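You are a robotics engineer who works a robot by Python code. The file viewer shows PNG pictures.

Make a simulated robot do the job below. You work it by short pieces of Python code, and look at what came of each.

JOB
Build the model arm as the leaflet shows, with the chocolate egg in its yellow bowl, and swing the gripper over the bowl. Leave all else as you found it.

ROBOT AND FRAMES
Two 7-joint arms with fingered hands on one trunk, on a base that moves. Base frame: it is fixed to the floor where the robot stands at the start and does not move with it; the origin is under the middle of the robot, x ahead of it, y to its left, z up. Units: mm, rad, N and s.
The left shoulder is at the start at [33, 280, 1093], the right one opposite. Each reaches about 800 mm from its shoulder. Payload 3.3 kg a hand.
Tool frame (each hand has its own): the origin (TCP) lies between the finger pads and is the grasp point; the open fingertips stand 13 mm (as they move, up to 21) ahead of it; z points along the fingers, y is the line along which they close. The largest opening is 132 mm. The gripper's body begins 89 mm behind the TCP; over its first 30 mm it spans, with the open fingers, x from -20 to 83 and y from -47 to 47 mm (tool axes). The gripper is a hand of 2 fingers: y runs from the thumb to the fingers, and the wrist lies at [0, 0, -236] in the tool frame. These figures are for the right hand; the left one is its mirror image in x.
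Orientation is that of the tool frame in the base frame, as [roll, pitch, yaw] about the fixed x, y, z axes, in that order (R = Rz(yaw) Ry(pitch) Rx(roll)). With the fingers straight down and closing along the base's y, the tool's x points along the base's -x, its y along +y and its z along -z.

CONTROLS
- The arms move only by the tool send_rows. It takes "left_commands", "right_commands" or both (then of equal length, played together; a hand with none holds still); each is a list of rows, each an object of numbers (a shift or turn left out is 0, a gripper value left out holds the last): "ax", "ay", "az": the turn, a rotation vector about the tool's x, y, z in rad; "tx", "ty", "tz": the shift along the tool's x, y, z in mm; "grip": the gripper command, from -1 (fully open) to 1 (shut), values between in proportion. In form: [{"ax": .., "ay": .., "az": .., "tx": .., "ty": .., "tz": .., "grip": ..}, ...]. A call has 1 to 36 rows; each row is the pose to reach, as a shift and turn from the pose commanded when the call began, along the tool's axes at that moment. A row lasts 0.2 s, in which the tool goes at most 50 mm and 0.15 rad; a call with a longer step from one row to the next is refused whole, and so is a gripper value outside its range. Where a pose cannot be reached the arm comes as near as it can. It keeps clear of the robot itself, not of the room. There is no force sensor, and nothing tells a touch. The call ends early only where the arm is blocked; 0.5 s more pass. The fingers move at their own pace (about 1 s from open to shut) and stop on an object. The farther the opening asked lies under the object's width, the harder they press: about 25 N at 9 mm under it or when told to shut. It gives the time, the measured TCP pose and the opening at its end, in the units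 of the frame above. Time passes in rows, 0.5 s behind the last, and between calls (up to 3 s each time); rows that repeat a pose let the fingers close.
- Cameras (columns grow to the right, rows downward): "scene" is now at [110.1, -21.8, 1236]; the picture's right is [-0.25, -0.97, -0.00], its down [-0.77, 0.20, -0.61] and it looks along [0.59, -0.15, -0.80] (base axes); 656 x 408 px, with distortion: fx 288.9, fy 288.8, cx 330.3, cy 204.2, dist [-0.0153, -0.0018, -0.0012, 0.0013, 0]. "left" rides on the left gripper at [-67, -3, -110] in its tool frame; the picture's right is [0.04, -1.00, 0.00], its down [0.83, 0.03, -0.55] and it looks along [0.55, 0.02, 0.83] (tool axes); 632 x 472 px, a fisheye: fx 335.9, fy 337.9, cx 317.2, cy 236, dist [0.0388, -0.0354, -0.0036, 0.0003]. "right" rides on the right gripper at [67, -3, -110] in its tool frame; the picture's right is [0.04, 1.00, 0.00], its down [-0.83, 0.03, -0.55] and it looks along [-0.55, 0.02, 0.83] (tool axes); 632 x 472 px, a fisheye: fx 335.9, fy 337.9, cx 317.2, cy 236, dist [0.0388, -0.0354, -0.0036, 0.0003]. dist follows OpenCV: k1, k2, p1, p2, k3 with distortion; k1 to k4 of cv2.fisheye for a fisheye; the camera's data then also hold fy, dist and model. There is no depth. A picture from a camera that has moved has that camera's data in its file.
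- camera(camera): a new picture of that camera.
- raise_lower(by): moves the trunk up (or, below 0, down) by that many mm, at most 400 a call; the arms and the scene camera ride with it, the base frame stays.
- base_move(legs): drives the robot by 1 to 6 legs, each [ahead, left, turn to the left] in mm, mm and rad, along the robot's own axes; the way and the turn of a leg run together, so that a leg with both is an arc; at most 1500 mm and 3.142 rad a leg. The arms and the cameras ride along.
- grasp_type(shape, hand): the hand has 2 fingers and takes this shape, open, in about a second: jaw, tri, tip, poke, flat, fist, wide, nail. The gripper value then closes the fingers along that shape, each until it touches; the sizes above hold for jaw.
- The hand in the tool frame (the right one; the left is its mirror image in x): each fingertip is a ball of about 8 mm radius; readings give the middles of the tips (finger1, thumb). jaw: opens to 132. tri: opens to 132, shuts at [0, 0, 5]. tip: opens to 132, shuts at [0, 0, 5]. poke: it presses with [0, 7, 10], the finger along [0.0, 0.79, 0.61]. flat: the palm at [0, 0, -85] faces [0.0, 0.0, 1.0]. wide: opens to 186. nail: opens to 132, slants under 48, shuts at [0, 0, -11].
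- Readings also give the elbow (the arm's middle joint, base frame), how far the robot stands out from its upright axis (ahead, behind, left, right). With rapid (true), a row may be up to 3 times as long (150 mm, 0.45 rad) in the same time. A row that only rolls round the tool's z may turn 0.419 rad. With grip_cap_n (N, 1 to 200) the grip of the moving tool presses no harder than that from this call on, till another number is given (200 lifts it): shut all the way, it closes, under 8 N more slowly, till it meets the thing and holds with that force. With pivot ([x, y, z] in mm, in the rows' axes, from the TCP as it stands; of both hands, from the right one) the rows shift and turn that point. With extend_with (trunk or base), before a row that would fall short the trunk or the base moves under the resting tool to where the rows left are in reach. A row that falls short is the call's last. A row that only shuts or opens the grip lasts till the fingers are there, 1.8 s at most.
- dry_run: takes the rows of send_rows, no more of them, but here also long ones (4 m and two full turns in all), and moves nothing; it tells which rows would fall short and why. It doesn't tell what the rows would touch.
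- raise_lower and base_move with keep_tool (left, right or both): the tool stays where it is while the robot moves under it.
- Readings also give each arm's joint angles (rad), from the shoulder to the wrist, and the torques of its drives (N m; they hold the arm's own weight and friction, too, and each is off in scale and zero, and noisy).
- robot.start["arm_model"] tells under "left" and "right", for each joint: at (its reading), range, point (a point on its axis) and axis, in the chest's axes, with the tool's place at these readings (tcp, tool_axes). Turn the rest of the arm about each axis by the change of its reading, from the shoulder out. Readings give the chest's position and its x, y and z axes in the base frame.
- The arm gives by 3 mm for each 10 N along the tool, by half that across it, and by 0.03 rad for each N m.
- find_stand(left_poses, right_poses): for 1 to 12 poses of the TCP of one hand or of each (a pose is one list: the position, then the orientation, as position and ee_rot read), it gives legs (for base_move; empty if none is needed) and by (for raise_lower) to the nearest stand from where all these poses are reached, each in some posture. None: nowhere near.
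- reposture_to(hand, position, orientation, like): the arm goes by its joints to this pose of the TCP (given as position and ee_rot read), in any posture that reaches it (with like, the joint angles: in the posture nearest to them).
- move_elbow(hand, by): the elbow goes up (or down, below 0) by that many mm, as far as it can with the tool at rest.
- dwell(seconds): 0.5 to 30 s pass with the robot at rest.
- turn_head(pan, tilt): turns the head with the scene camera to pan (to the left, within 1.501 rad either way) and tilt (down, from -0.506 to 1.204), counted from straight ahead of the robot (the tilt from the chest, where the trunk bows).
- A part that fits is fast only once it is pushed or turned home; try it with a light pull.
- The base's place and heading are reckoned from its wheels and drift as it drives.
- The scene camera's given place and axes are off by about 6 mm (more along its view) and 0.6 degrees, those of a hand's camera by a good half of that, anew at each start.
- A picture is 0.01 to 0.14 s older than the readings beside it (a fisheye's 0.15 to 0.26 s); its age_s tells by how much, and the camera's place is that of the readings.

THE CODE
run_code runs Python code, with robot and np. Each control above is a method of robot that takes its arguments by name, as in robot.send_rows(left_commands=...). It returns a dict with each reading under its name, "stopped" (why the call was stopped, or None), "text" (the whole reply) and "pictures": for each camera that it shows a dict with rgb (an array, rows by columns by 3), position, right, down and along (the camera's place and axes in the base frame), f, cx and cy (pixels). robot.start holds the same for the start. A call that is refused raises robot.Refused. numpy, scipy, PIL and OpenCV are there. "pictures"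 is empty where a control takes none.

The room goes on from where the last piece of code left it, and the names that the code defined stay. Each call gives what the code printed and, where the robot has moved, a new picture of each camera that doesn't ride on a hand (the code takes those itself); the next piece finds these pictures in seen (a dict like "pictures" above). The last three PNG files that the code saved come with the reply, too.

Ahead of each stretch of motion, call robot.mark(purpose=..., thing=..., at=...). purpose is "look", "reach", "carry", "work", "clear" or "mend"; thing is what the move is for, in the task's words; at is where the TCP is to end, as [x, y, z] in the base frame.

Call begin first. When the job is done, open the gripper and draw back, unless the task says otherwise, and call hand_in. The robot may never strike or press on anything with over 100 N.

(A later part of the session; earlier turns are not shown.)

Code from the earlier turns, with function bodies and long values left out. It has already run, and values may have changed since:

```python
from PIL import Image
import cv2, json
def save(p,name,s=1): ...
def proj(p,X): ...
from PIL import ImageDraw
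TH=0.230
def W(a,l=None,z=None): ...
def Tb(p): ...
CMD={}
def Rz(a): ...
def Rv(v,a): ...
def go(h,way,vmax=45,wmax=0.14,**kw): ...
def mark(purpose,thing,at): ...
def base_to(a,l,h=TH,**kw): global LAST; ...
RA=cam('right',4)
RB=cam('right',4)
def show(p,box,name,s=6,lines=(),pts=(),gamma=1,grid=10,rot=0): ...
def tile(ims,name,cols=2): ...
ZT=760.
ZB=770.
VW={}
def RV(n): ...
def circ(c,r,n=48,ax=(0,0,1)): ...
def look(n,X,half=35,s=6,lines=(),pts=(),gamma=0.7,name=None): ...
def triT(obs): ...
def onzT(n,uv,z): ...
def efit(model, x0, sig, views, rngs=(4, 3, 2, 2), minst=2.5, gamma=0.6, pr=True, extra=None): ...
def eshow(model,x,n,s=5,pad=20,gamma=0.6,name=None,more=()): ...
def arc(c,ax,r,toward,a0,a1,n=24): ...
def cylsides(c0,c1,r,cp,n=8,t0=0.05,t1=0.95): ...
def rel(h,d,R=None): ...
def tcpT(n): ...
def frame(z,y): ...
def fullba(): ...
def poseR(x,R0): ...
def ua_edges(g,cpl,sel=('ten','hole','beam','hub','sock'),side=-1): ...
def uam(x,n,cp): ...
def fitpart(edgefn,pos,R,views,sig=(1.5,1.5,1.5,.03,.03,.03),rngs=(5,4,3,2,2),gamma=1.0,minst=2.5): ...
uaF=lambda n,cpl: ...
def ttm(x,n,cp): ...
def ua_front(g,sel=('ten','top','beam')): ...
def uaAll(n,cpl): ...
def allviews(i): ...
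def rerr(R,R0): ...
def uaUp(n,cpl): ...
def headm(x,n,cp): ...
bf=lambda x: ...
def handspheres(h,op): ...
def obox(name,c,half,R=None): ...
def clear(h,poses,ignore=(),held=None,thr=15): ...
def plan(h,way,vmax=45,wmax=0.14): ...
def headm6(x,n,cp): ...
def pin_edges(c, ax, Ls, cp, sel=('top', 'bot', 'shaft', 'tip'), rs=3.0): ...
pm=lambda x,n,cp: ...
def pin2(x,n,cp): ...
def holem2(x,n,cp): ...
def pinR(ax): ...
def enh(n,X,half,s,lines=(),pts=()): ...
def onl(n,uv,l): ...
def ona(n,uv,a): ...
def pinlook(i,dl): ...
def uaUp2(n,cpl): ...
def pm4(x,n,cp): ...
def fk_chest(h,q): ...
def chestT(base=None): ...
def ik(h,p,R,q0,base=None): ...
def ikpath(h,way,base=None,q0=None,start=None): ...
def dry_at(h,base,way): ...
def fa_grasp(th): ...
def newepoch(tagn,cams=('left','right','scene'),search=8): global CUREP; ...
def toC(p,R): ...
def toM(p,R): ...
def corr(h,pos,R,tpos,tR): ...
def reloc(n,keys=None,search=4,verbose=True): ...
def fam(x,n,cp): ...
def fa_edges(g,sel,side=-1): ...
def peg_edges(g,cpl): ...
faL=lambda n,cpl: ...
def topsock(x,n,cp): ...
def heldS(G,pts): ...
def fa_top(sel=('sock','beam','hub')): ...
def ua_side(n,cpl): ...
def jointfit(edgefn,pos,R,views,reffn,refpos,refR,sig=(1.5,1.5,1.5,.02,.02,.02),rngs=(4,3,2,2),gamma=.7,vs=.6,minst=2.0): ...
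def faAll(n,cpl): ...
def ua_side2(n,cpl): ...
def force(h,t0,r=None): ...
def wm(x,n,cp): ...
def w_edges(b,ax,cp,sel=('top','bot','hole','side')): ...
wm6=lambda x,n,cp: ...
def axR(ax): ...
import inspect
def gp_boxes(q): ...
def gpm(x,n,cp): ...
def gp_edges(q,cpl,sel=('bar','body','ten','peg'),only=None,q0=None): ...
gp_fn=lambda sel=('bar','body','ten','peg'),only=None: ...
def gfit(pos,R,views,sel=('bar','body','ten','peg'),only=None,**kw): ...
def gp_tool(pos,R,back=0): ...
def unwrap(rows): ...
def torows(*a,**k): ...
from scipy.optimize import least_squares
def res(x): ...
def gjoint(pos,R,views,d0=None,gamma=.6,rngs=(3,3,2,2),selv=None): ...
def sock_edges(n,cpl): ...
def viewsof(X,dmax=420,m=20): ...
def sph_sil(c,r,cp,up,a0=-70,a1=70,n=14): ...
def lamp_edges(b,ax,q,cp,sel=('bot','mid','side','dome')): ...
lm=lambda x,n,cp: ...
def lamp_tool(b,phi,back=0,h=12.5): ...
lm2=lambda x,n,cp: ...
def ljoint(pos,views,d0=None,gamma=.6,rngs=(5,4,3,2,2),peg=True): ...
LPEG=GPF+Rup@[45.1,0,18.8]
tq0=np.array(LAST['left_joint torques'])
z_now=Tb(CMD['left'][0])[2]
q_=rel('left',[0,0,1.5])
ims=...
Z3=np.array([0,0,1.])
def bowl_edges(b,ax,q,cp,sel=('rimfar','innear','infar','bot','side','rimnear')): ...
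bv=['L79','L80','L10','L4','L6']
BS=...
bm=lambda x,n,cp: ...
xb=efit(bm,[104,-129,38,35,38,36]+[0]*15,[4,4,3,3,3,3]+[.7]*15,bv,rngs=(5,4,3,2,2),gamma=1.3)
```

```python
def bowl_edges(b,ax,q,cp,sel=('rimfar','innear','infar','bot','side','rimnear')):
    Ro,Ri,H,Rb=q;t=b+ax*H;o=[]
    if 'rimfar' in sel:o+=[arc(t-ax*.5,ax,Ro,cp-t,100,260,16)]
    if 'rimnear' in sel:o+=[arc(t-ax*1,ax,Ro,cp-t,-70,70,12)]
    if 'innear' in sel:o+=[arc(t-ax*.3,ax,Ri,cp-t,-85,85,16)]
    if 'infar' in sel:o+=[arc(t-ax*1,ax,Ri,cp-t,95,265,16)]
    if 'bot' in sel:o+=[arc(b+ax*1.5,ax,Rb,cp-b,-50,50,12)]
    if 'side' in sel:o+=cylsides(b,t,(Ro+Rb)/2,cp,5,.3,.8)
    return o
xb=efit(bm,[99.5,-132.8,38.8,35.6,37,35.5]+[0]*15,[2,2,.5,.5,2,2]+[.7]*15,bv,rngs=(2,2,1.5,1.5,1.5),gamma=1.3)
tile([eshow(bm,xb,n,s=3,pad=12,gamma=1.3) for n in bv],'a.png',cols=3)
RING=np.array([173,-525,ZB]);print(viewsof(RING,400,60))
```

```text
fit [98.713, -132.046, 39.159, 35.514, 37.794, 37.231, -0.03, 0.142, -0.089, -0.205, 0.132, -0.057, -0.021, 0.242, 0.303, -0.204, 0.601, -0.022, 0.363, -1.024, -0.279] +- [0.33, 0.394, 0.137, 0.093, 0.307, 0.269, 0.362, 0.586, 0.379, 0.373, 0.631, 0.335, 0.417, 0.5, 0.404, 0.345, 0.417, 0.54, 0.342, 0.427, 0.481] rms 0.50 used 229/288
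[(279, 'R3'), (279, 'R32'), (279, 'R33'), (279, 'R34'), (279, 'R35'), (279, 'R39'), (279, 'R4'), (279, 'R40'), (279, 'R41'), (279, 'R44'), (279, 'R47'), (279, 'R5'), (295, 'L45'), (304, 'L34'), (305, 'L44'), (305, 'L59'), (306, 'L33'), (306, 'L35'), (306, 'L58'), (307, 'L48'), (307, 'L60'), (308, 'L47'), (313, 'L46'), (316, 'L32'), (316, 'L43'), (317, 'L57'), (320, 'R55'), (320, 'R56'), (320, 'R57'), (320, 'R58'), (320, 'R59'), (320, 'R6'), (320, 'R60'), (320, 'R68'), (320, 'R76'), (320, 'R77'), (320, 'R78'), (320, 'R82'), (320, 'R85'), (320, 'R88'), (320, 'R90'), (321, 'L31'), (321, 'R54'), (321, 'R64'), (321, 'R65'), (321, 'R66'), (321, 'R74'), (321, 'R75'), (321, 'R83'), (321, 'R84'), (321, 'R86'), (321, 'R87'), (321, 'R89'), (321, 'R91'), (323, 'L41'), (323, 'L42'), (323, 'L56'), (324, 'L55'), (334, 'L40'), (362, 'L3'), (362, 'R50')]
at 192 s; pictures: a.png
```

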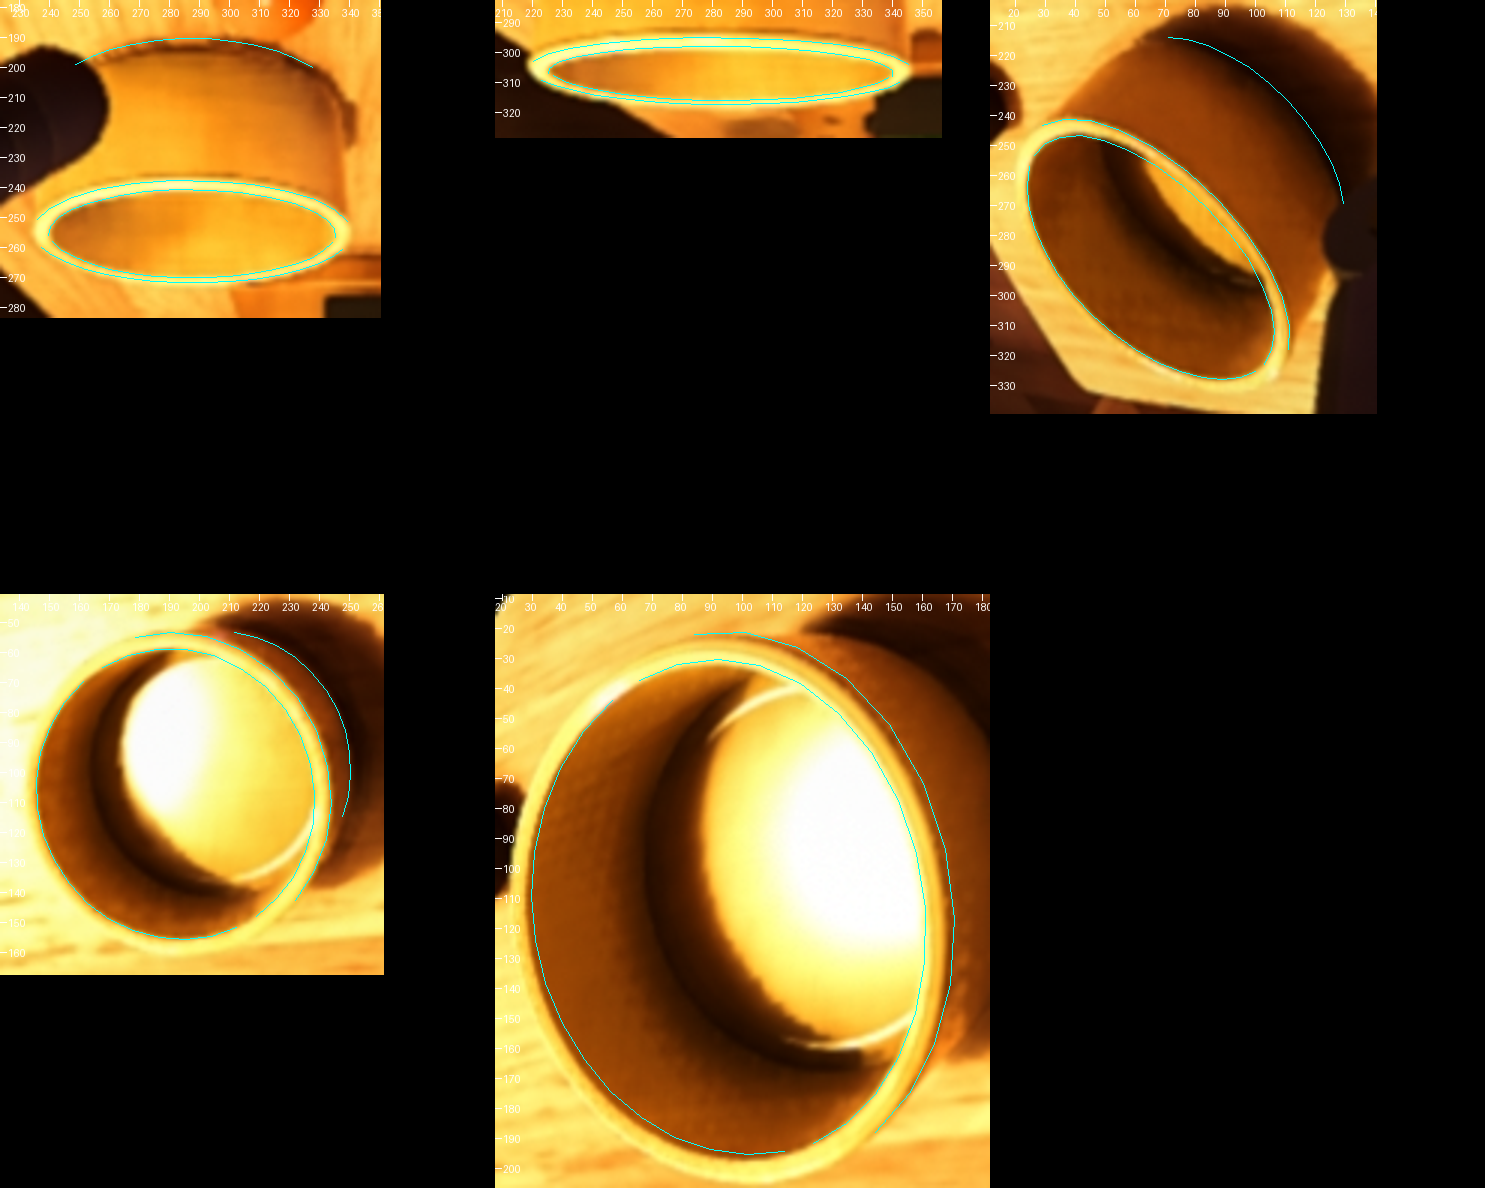

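```python
BQ=xb[2:6].copy(); BOWL=np.array([xb[0],xb[1],ZT])
def torus(c,Rr,rt,cp,a0=0,a1=360,n=40):
    ph=np.radians(np.linspace(a0,a1,n));e=np.c_[np.cos(ph),np.sin(ph),0*ph];t=np.c_[-np.sin(ph),np.cos(ph),0*ph];P=c+Rr*e
    nn=np.cross(t,cp-P);nn/=np.linalg.norm(nn,axis=1)[:,None]
    return [P+rt*nn,P-rt*nn]
rv=['R3','R90','L3','Sx82','L45']
def redc(n):
    p=RV(n);im=p['rgb'].astype(float);u=proj(p,W(circ(RING,60)));x0,y0=u.min(0).astype(int);x1,y1=u.max(0).astype(int)
    m=(im[...,0]>2.9*im[...,1])&(im[...,0]>70);ys,xs=np.nonzero(m);k=(xs>x0)&(xs<x1)&(ys>y0)&(ys<y1)
    P=np.array([onzT(n,(a,b),ZB+2.5) for a,b in zip(xs[k],ys[k])])
    s=least_squares(lambda x:np.linalg.norm(P[:,:2]-x[:2],axis=1)-x[2],[173,-520,43],loss='soft_l1');return s.x,len(P)
for n in rv:
    try: print(n,redc(n))
    except Exception as e: print(n,e)
rm=lambda x,n,cp:torus(x[:3]+x[5+3*rv.index(n):8+3*rv.index(n)],x[3],x[4],cp)
c0=redc('R3')[0]
xr=efit(rm,[c0[0],c0[1],ZB+2.5,c0[2],2.3]+[0]*15,[2,2,2,2,1]+[.7]*15,rv,rngs=(2,2,1.5,1.5),gamma=1)
tile([eshow(rm,xr,n,s=5,pad=12,gamma=.8) for n in rv],'a.png',cols=3)
EGG=np.array([207,-188,780.]);vl=viewsof(EGG,300,35);print(vl)
ims=[]
for d,n in vl[:15]:
    im=look(n,EGG,half=65,s=2.8); ImageDraw.Draw(im).text((150,340),n,fill=(0,255,255)); ims.append(im)
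tile(ims,'b.png',cols=5)
```

```text
R3 (array([ 173.69, -515.94,   42.46]), 756)
R90 (array([ 174.51, -512.89,   42.91]), 1089)
L3 (array([ 173.51, -513.86,   43.21]), 1434)
Sx82 (array([ 174.39, -513.19,   43.43]), 480)
L45 (array([ 173.14, -512.67,   42.65]), 203)
fit [173.643, -513.647, 778.162, 42.835, 2.788, -0.749, -0.035, -0.727, 0.262, 0.15, -0.014, 0.132, 0.077, 0.306, 0.554, 0.024, 0.537, -0.206, 0.065, -0.122] +- [0.341, 0.386, 0.482, 0.099, 0.065, 0.359, 0.515, 0.533, 0.397, 0.535, 0.512, 0.381, 0.494, 0.567, 0.486, 0.444, 0.626, 0.385, 0.648, 0.504] rms 0.54 used 284/400
[(174, 'L71'), (174, 'L72'), (188, 'L10'), (189, 'L11'), (189, 'L9'), (192, 'L16'), (192, 'L26'), (193, 'L17'), (193, 'L27'), (194, 'L25'), (196, 'L22'), (199, 'L24'), (207, 'L8'), (208, 'L19'), (208, 'L20'), (209, 'L15'), (214, 'L18'), (217, 'L7'), (220, 'L13'), (221, 'L14'), (221, 'L23'), (224, 'L70'), (232, 'L21'), (234, 'L50'), (241, 'L54'), (252, 'L12'), (258, 'L73'), (279, 'L81'), (280, 'L80')]
at 192 s; pictures: b.png
```

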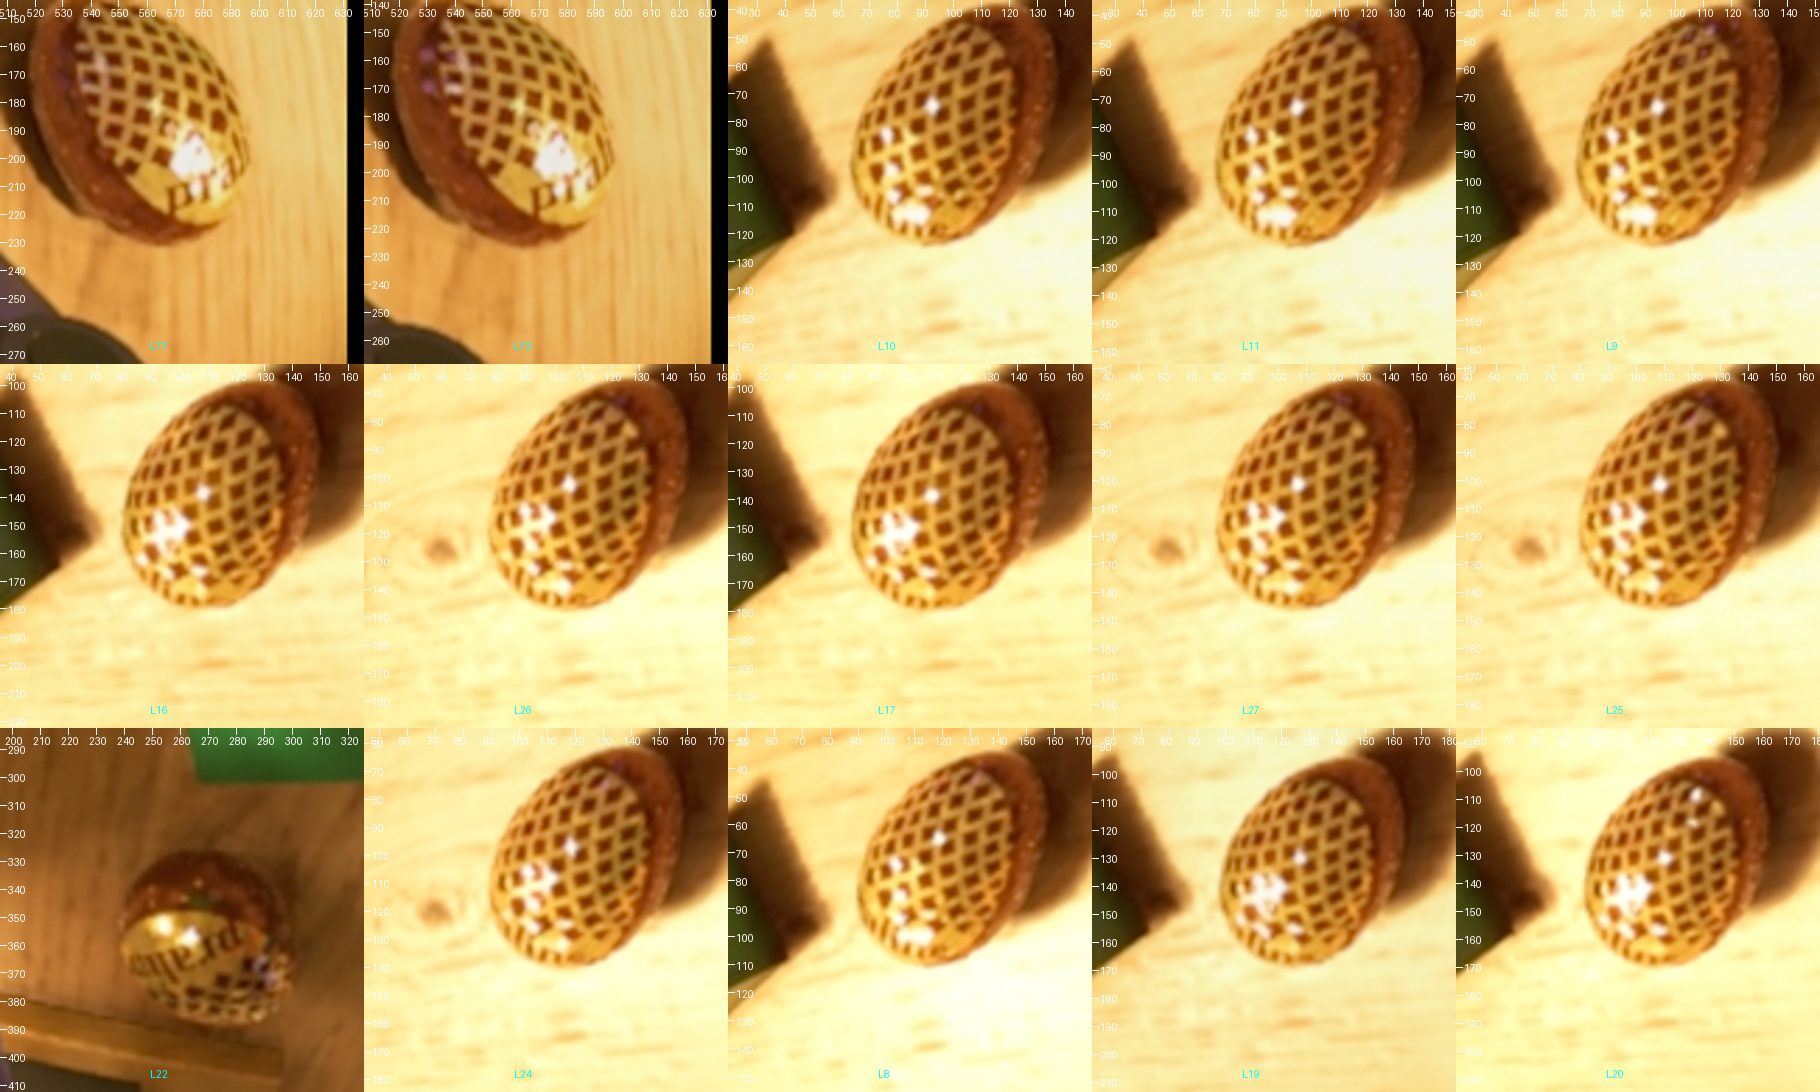

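```python
RING=np.array([173.4,-513.6,ZB])
def ell_sil(c,A,cp,n=36,a0=0,a1=350):
    q=np.linalg.solve(A,cp-c); S=sph_sil(np.zeros(3),1.,q,np.linalg.solve(A,Z3),a0,a1,n); return c+S@A.T
def eggA(x): return Rz(x[0])@Rv([0,1,0],-x[1])@np.diag([x[2],x[3],x[3]])
ev=['L70','L71','L10','L16','L22','L21','L13','L50']
ims=[]
for n in ev:
    im=look(n,np.array([205,-199,780.]),half=55,s=4); ImageDraw.Draw(im).text((150,420),n,fill=(0,255,255)); ims.append(im)
tile(ims,'a.png',cols=4)
print(triT([('L70',(495,135)),('L22',(269,357)),('L16',(115,139))]))
```

```text
(array([ 214.24, -198.68,  777.14]), [0.4, 1.7, 1.4])
at 192 s; pictures: a.png
```

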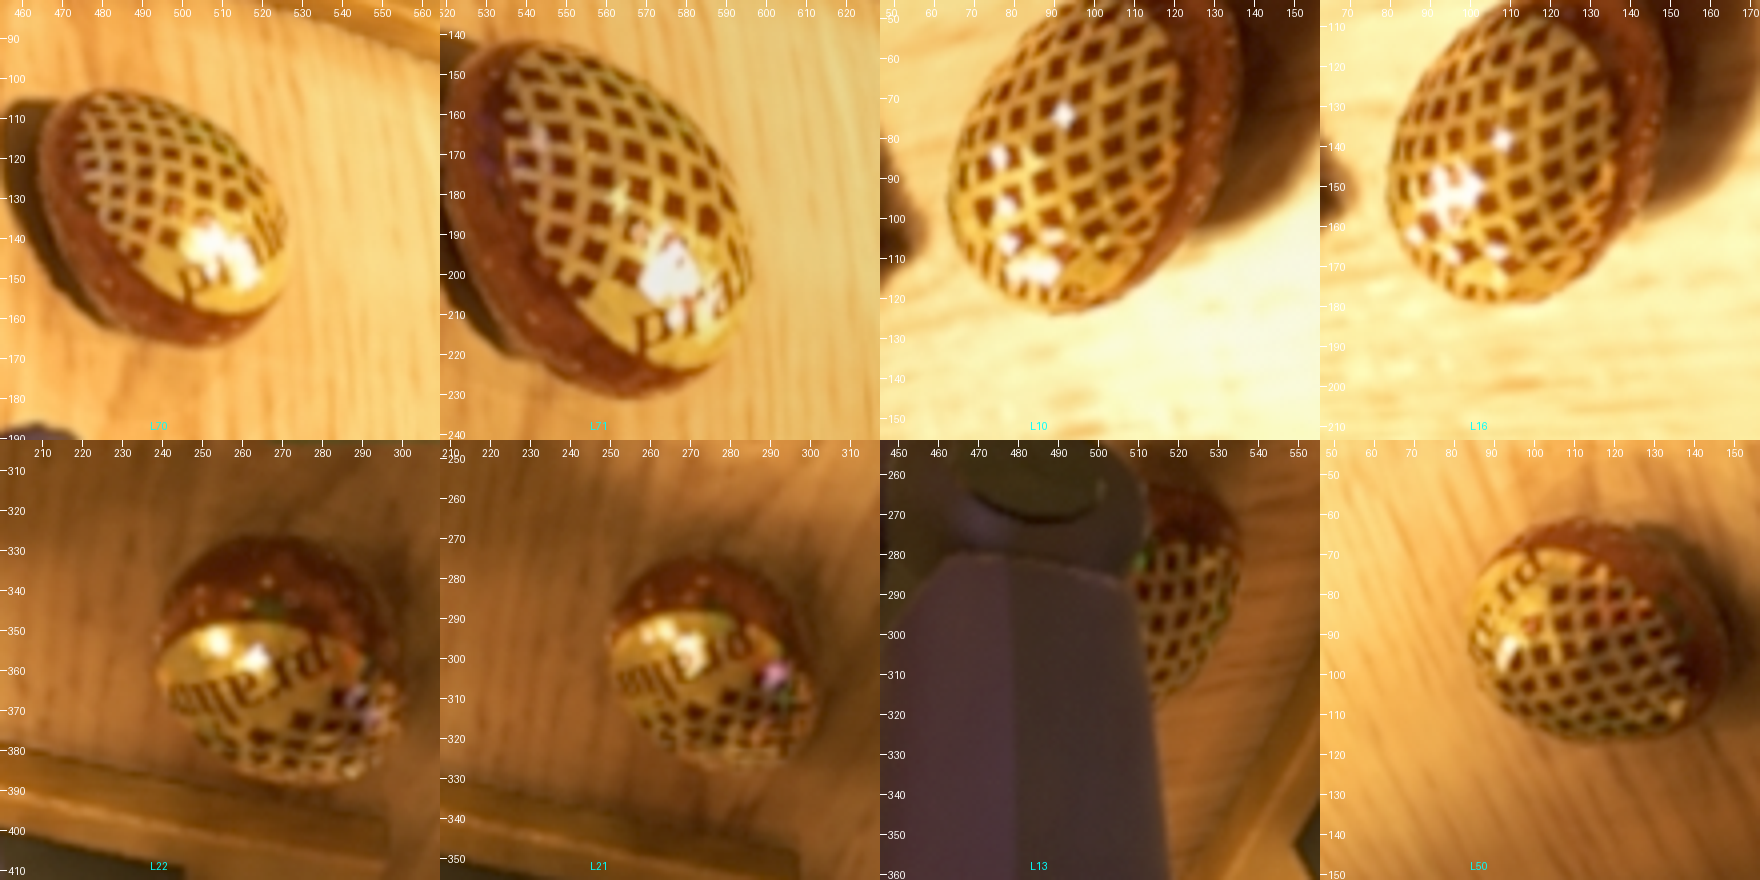

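```python
ev=['L70','L71','L10','L16','L22','L21','L50']
def eggA(x): return Rz(x[0])@Rv([0,1,0],-x[1])@np.diag([x[2],x[3],x[4]])
em=lambda x,n,cp:[ell_sil(x[:3]+x[8+3*ev.index(n):11+3*ev.index(n)],eggA(x[3:8]),cp)]
xe=efit(em,[214.2,-198.7,777.5,np.radians(-50),0,23,17,16]+[0]*21,[2,2,2,.5,.2,3,2,2]+[.6]*21,ev,rngs=(6,4,3,2,2),gamma=.8)
print(xe[:8],np.degrees(xe[3]))
tile([eshow(em,xe,n,s=4,pad=10,gamma=.8) for n in ev],'a.png',cols=4)
```

```text
fit [214.881, -198.592, 777.742, -0.84, -0.031, 22.952, 17.231, 16.855, 0.266, 0.009, -0.207, 0.185, 0.181, -0.389, -0.219, -0.026, 0.263, -0.373, 0.118, 0.29, -0.123, -0.147, 0.204, 0.134, -0.144, 0.089, 0.191, 0.019, -0.228] +- [0.257, 0.285, 0.374, 0.015, 0.016, 0.107, 0.127, 0.239, 0.341, 0.383, 0.467, 0.377, 0.331, 0.424, 0.283, 0.445, 0.481, 0.285, 0.439, 0.474, 0.307, 0.499, 0.422, 0.315, 0.465, 0.466, 0.391, 0.323, 0.488] rms 0.74 used 225/252
[ 214.88 -198.59  777.74   -0.84   -0.03   22.95   17.23   16.86] -48.11335845572015
at 192 s; pictures: a.png
```

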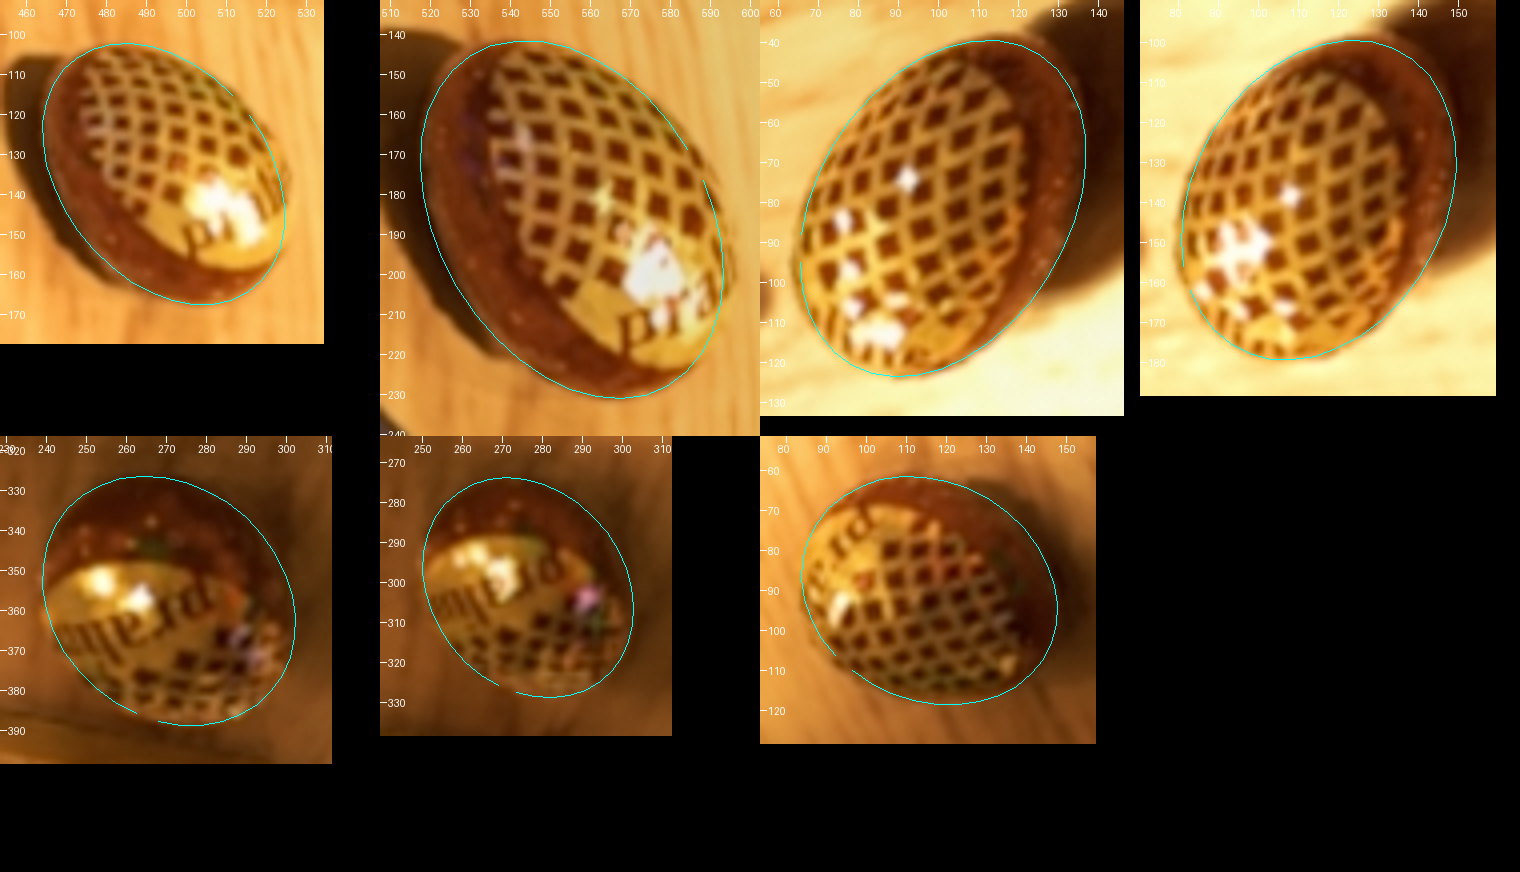

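```python
EGG=xe[:3].copy();EYAW=xe[3]
save(RV('RB') if 'RB' in VW else RB,'a.png',2.5); save(RV('RA') if 'RA' in VW else RA,'b.png',2.5)
```

```text
(p, name, x0=0, x1=425, y0=0, y1=310, s=3.5)
at 192 s; pictures: a.png, b.png
```

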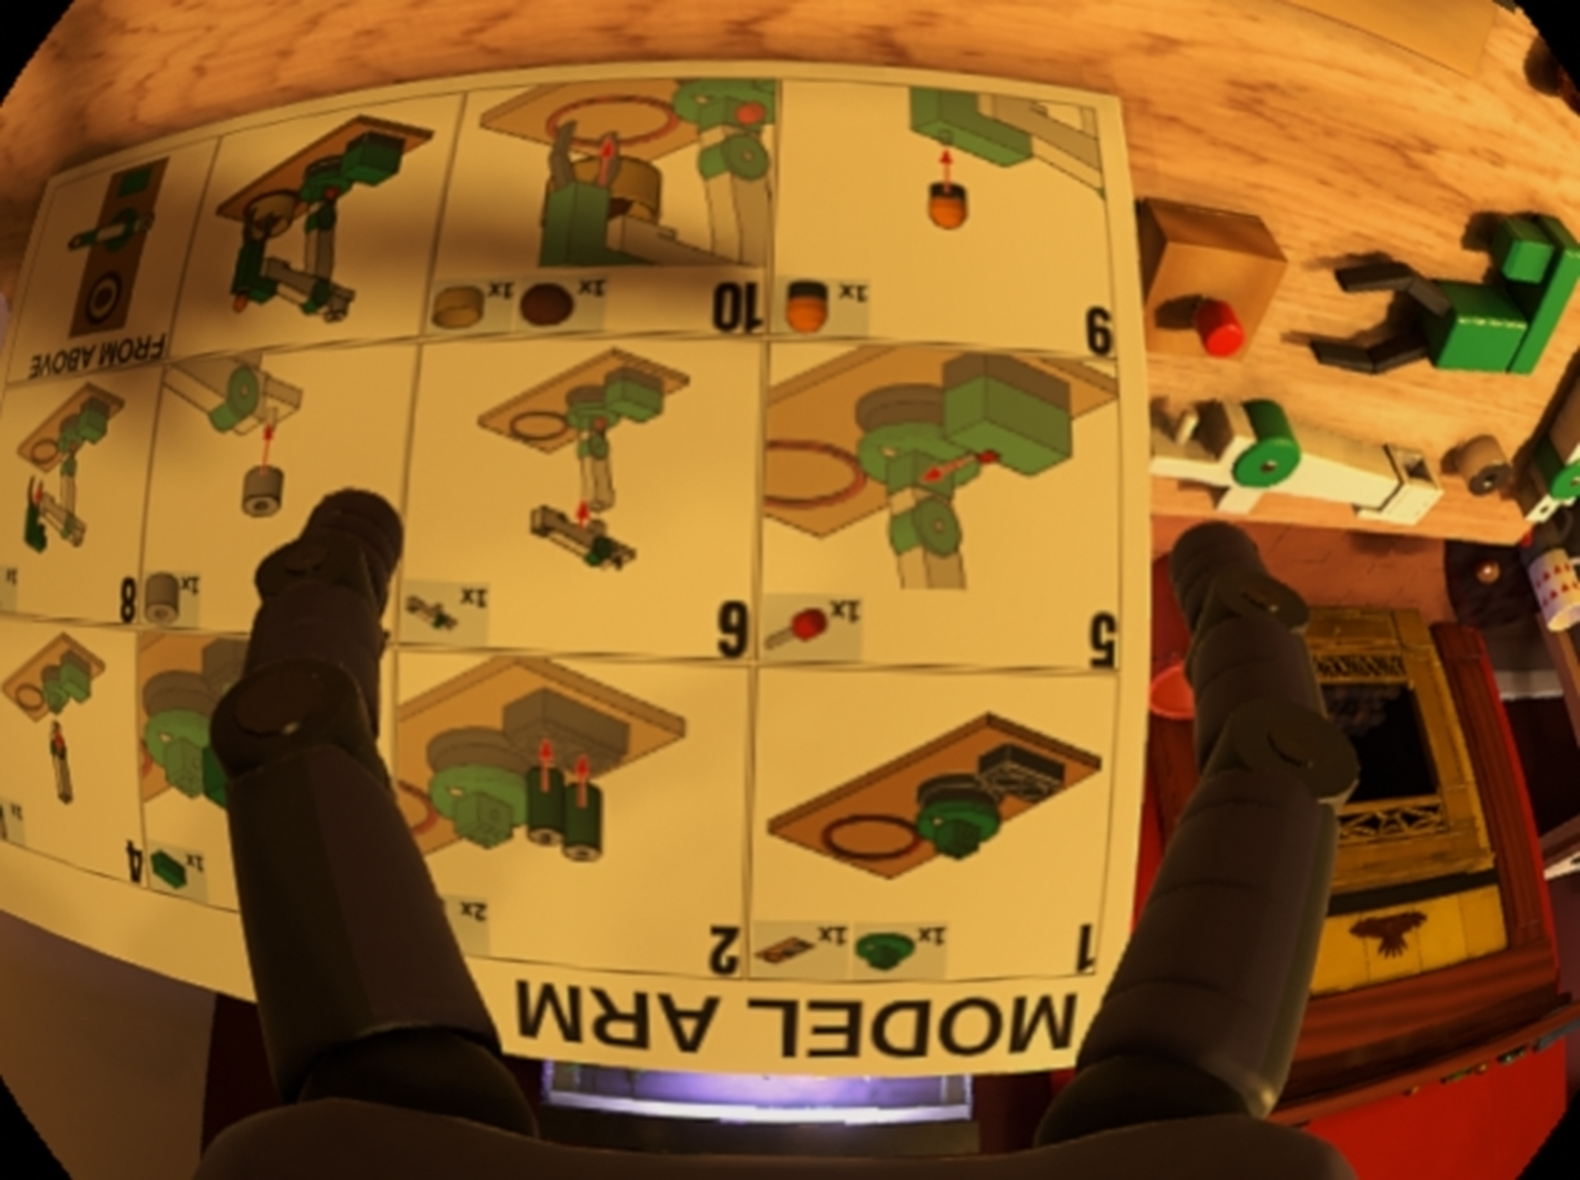

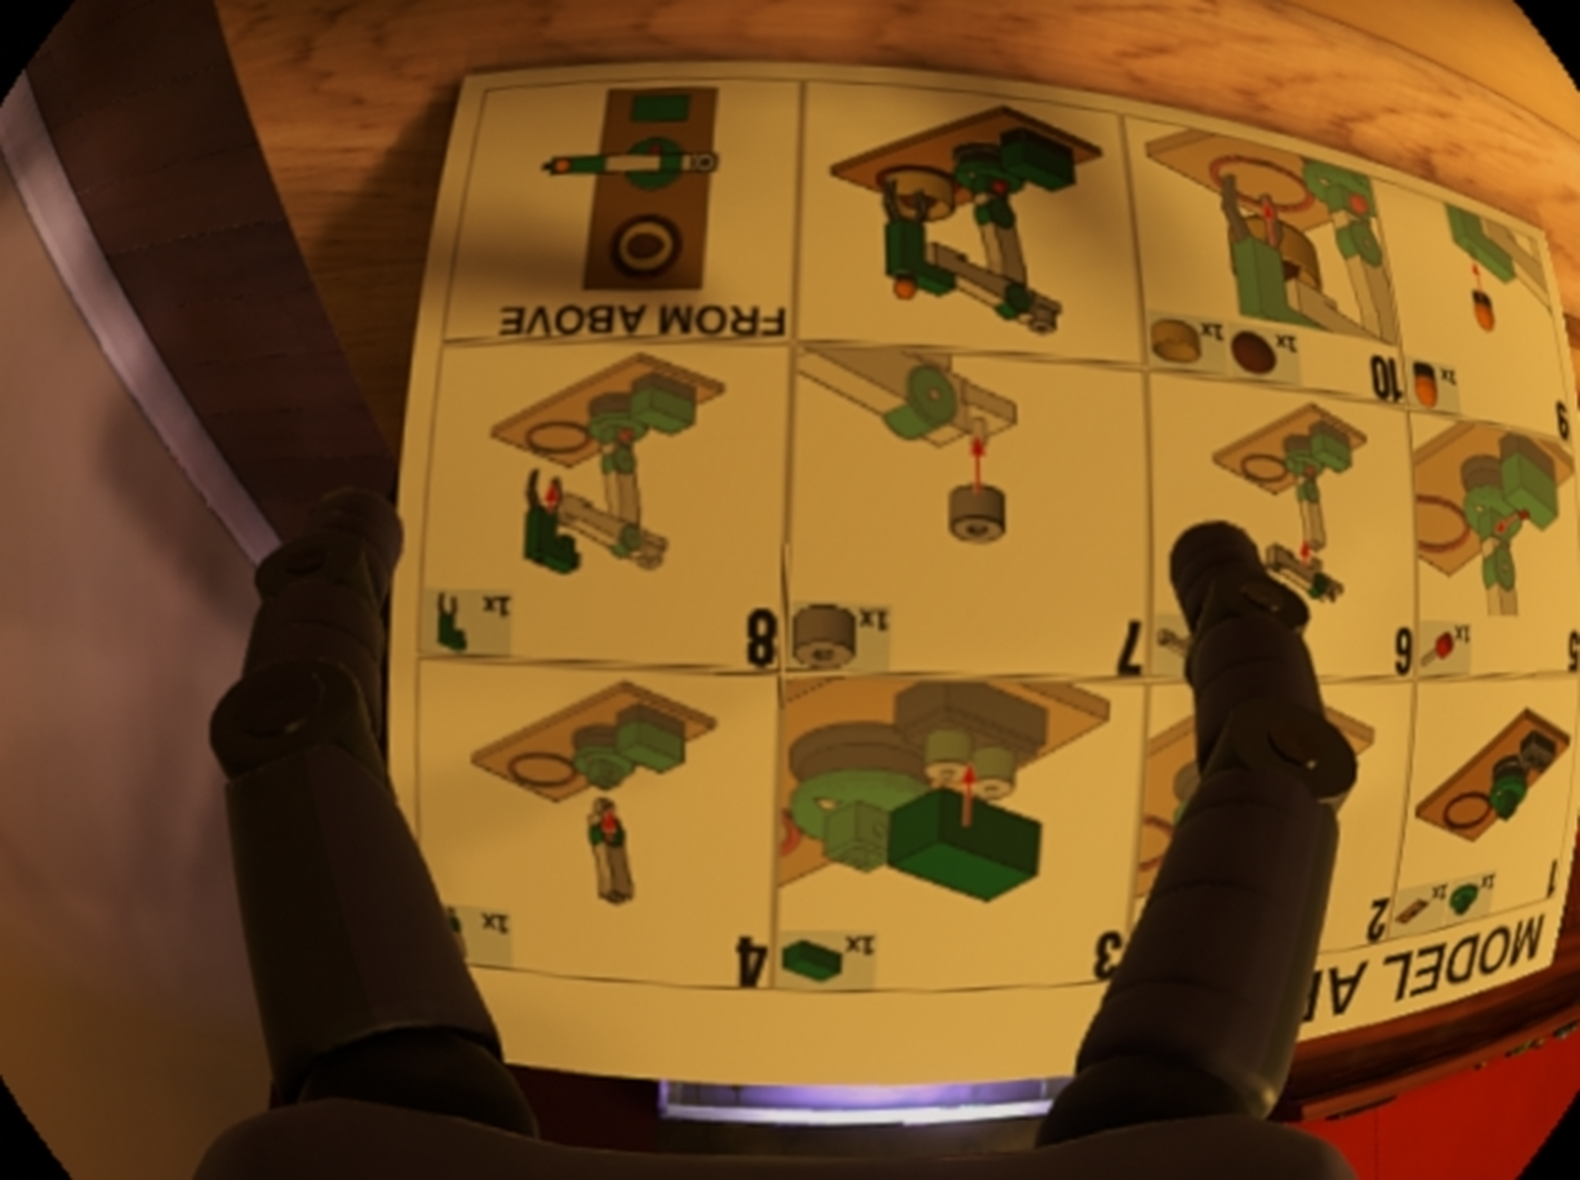

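```python
def toolplane(n,nT,name=None,s=6,x=0):
    T_=tcpT(nT); ys=np.arange(-70,70,1/s); zs=np.arange(-75,20,1/s); Y,Z=np.meshgrid(ys,zs)
    Pw=np.c_[np.full(Y.size,x),Y.ravel(),Z.ravel()]@T_[:3,:3].T+T_[:3,3]
    p=RV(n);uv=proj(p,Pw).reshape(Y.shape+(2,)).astype(np.float32)
    im=cv2.remap(p['rgb'],uv[...,0],uv[...,1],cv2.INTER_CUBIC); im=(255*(im/255.)**.55).astype(np.uint8)
    I=Image.fromarray(im);d=ImageDraw.Draw(I)
    for y in range(-70,70,10): d.line([((y+70)*s,0),((y+70)*s,I.size[1])],fill=(0,200,255)); d.text(((y+70)*s+2,2),str(y),fill=(255,255,255))
    for z in range(-70,20,10): d.line([(0,(z+75)*s),(I.size[0],(z+75)*s)],fill=(0,200,255)); d.text((2,(z+75)*s+2),str(z),fill=(255,255,255))
    return I
tile([toolplane('L80','L80'),toolplane('L69','L69'),toolplane('R82','L82'),toolplane('R74','L74')],'a.png')
```

```text
at 192 s; pictures: a.png
```

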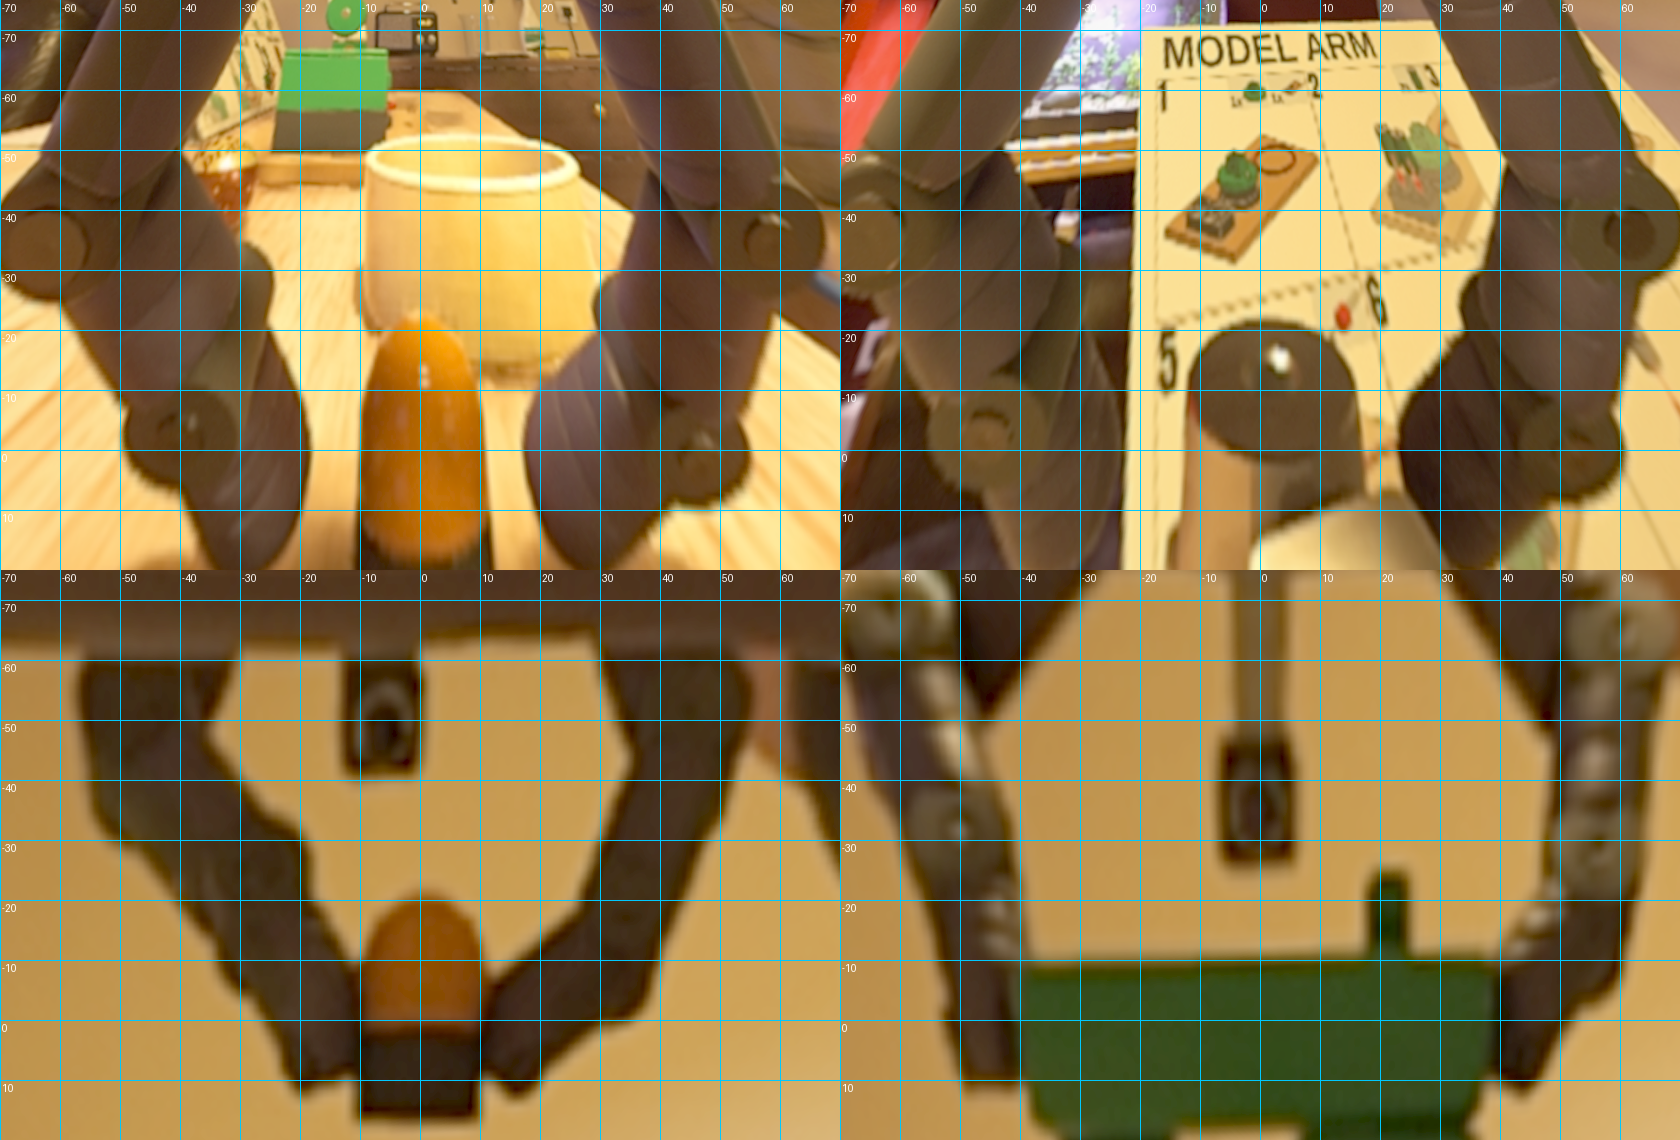

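```python
obox('lamp',LPEG+[0,0,15],[10.7,10.7,15]); obox('egg',EGG,[23,17.3,17],Rz(EYAW)); obox('bowl',BOWL+[0,0,19],[39,39,19])
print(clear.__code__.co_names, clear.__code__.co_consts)
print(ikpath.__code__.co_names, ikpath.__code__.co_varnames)
def btool(b,yaw=0,tilt=0,back=0,h=27):
    Rt=frame(Rz(yaw)@[0,-np.sin(tilt),-np.cos(tilt)],Rz(yaw)@[-1,0,0]); return W(b+[0,0,h])-Rt@np.array([0,-1.0,4.5+back]),Rt
p0,R0=CMD['left']
for yaw,tilt in((0,0),(0,-10),(30,0),(-30,0),(60,0)):
    print(yaw,tilt);y_,t_=np.radians([yaw,tilt])
    q=ikpath('left',[(p0-R0[:,2]*45,R0),toC(*btool(BOWL+[0,-60,180],0,t_)),toC(*btool(BOWL,0,t_)),toC(*btool(np.array([130,-250,1030.]),y_/2,t_)),toC(*btool(np.array([160,-389,1040.]),y_,t_)),toC(*btool(RING+[0,0,250],y_,t_)),toC(*btool(RING,y_,t_))])
```

```text
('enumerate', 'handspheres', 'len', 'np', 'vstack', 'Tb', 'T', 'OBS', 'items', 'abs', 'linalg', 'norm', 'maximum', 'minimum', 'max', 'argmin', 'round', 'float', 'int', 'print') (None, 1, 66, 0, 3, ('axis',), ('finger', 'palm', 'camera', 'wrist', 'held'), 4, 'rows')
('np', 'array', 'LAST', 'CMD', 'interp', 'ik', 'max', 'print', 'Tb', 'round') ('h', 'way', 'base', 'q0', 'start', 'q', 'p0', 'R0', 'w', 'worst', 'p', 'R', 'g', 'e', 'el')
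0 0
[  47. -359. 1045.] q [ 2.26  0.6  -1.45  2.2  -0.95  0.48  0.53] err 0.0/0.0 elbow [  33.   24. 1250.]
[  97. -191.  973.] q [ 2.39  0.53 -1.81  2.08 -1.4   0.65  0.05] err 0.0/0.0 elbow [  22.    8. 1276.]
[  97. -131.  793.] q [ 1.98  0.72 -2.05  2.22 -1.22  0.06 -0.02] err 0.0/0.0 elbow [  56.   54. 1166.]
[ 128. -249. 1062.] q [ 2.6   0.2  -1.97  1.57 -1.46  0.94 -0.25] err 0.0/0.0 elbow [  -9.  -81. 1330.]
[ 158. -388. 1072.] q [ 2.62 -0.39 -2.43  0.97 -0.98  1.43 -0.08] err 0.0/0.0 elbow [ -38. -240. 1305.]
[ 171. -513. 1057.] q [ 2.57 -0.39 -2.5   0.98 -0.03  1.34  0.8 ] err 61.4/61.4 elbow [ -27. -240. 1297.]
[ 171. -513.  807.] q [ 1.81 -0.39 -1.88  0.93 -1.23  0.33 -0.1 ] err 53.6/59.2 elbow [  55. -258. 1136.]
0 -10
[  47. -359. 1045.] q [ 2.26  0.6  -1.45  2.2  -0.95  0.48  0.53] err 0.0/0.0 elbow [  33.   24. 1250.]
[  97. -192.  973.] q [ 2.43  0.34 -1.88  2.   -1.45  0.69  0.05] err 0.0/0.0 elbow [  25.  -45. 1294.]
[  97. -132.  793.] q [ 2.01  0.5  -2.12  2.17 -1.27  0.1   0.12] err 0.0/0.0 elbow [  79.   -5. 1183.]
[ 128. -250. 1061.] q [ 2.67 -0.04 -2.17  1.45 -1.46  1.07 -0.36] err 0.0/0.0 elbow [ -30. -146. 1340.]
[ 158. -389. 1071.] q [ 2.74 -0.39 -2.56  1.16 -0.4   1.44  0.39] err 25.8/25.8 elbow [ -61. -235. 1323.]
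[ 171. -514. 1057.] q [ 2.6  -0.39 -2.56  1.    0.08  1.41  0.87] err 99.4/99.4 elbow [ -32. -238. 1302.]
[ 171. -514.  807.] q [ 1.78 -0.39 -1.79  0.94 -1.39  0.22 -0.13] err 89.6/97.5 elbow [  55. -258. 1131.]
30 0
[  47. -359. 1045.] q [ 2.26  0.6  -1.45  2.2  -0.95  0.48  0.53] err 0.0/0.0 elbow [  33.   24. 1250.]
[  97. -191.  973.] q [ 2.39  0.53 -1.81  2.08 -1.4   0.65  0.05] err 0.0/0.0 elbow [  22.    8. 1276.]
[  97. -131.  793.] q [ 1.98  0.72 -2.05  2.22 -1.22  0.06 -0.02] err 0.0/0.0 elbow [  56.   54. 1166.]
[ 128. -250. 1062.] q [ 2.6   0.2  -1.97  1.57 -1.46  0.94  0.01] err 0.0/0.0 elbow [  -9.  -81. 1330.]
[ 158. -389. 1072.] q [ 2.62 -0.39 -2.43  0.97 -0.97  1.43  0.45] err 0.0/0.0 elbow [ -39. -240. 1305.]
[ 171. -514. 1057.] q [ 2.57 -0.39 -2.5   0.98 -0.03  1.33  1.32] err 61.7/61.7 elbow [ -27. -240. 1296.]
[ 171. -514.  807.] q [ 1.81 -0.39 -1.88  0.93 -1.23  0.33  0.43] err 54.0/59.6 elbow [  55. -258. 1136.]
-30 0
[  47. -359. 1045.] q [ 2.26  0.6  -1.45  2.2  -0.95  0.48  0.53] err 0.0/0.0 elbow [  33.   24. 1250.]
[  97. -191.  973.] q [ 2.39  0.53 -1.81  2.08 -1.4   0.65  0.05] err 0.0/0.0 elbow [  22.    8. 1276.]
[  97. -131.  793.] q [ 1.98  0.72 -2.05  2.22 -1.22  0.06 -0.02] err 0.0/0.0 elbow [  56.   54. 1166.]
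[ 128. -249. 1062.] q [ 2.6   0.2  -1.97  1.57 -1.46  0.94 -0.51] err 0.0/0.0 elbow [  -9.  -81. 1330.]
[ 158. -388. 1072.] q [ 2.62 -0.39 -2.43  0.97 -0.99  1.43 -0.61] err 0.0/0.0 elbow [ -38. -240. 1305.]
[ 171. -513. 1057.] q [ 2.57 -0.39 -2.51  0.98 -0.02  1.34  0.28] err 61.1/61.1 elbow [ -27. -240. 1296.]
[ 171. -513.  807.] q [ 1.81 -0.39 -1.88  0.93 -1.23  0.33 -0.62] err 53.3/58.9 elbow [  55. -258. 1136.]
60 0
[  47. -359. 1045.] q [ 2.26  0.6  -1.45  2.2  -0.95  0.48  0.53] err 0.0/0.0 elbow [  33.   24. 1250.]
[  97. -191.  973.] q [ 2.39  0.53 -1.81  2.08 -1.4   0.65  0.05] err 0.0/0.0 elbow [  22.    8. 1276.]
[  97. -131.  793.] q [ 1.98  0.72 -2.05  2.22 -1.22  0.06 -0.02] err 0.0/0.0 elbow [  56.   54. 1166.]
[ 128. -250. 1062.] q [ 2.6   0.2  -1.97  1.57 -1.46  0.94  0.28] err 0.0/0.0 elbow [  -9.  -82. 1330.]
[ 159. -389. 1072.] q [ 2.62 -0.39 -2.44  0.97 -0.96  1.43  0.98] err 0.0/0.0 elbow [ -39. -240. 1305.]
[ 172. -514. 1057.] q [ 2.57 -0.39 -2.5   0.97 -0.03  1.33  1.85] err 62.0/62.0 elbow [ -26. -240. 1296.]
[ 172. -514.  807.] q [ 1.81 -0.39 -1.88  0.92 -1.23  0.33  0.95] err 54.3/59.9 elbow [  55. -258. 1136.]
at 192 s; pictures: none, as the robot has not moved
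```

```python
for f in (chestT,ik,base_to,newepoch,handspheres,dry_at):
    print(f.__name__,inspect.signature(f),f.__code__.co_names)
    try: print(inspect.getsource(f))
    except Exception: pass
print(TH,chestT(),chestT((-250,-373,0.124)))
```

```text
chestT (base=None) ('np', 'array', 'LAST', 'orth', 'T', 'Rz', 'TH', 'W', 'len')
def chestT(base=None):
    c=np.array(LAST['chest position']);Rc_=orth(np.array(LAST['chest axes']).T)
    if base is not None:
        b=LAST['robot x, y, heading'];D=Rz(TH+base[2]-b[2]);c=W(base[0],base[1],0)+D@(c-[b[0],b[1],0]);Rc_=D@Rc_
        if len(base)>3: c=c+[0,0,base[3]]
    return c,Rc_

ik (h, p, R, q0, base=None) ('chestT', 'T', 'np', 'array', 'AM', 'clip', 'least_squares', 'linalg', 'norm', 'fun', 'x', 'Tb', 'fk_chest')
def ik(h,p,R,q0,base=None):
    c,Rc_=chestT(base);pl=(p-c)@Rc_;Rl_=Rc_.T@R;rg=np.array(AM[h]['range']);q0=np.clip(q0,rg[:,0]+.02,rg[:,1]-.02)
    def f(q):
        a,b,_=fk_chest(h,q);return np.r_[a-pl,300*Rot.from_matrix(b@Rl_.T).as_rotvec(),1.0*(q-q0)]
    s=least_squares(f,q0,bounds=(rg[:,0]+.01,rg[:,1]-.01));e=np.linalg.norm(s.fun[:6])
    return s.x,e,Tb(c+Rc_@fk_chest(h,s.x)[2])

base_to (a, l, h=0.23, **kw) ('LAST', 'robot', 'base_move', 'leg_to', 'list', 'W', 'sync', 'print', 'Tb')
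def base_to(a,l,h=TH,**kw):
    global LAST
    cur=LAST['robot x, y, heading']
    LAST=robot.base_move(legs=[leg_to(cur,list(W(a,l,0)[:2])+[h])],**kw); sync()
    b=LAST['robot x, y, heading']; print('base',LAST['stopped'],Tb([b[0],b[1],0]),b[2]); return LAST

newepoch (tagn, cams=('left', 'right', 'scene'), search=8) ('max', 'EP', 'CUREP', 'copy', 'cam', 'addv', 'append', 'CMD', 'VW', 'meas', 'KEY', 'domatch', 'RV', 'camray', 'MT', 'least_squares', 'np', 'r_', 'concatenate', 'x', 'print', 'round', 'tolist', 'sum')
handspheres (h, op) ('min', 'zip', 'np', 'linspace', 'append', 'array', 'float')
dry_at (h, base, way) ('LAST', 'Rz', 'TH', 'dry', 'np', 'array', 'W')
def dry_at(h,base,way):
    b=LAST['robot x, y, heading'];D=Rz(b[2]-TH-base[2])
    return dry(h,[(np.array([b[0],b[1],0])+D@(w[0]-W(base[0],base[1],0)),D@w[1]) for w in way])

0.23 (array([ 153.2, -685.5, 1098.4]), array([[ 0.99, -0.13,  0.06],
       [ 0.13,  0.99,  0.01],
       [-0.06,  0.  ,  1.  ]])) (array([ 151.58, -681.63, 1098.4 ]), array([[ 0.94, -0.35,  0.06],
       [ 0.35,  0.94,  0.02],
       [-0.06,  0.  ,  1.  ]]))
at 192 s; pictures: none, as the robot has not moved
```

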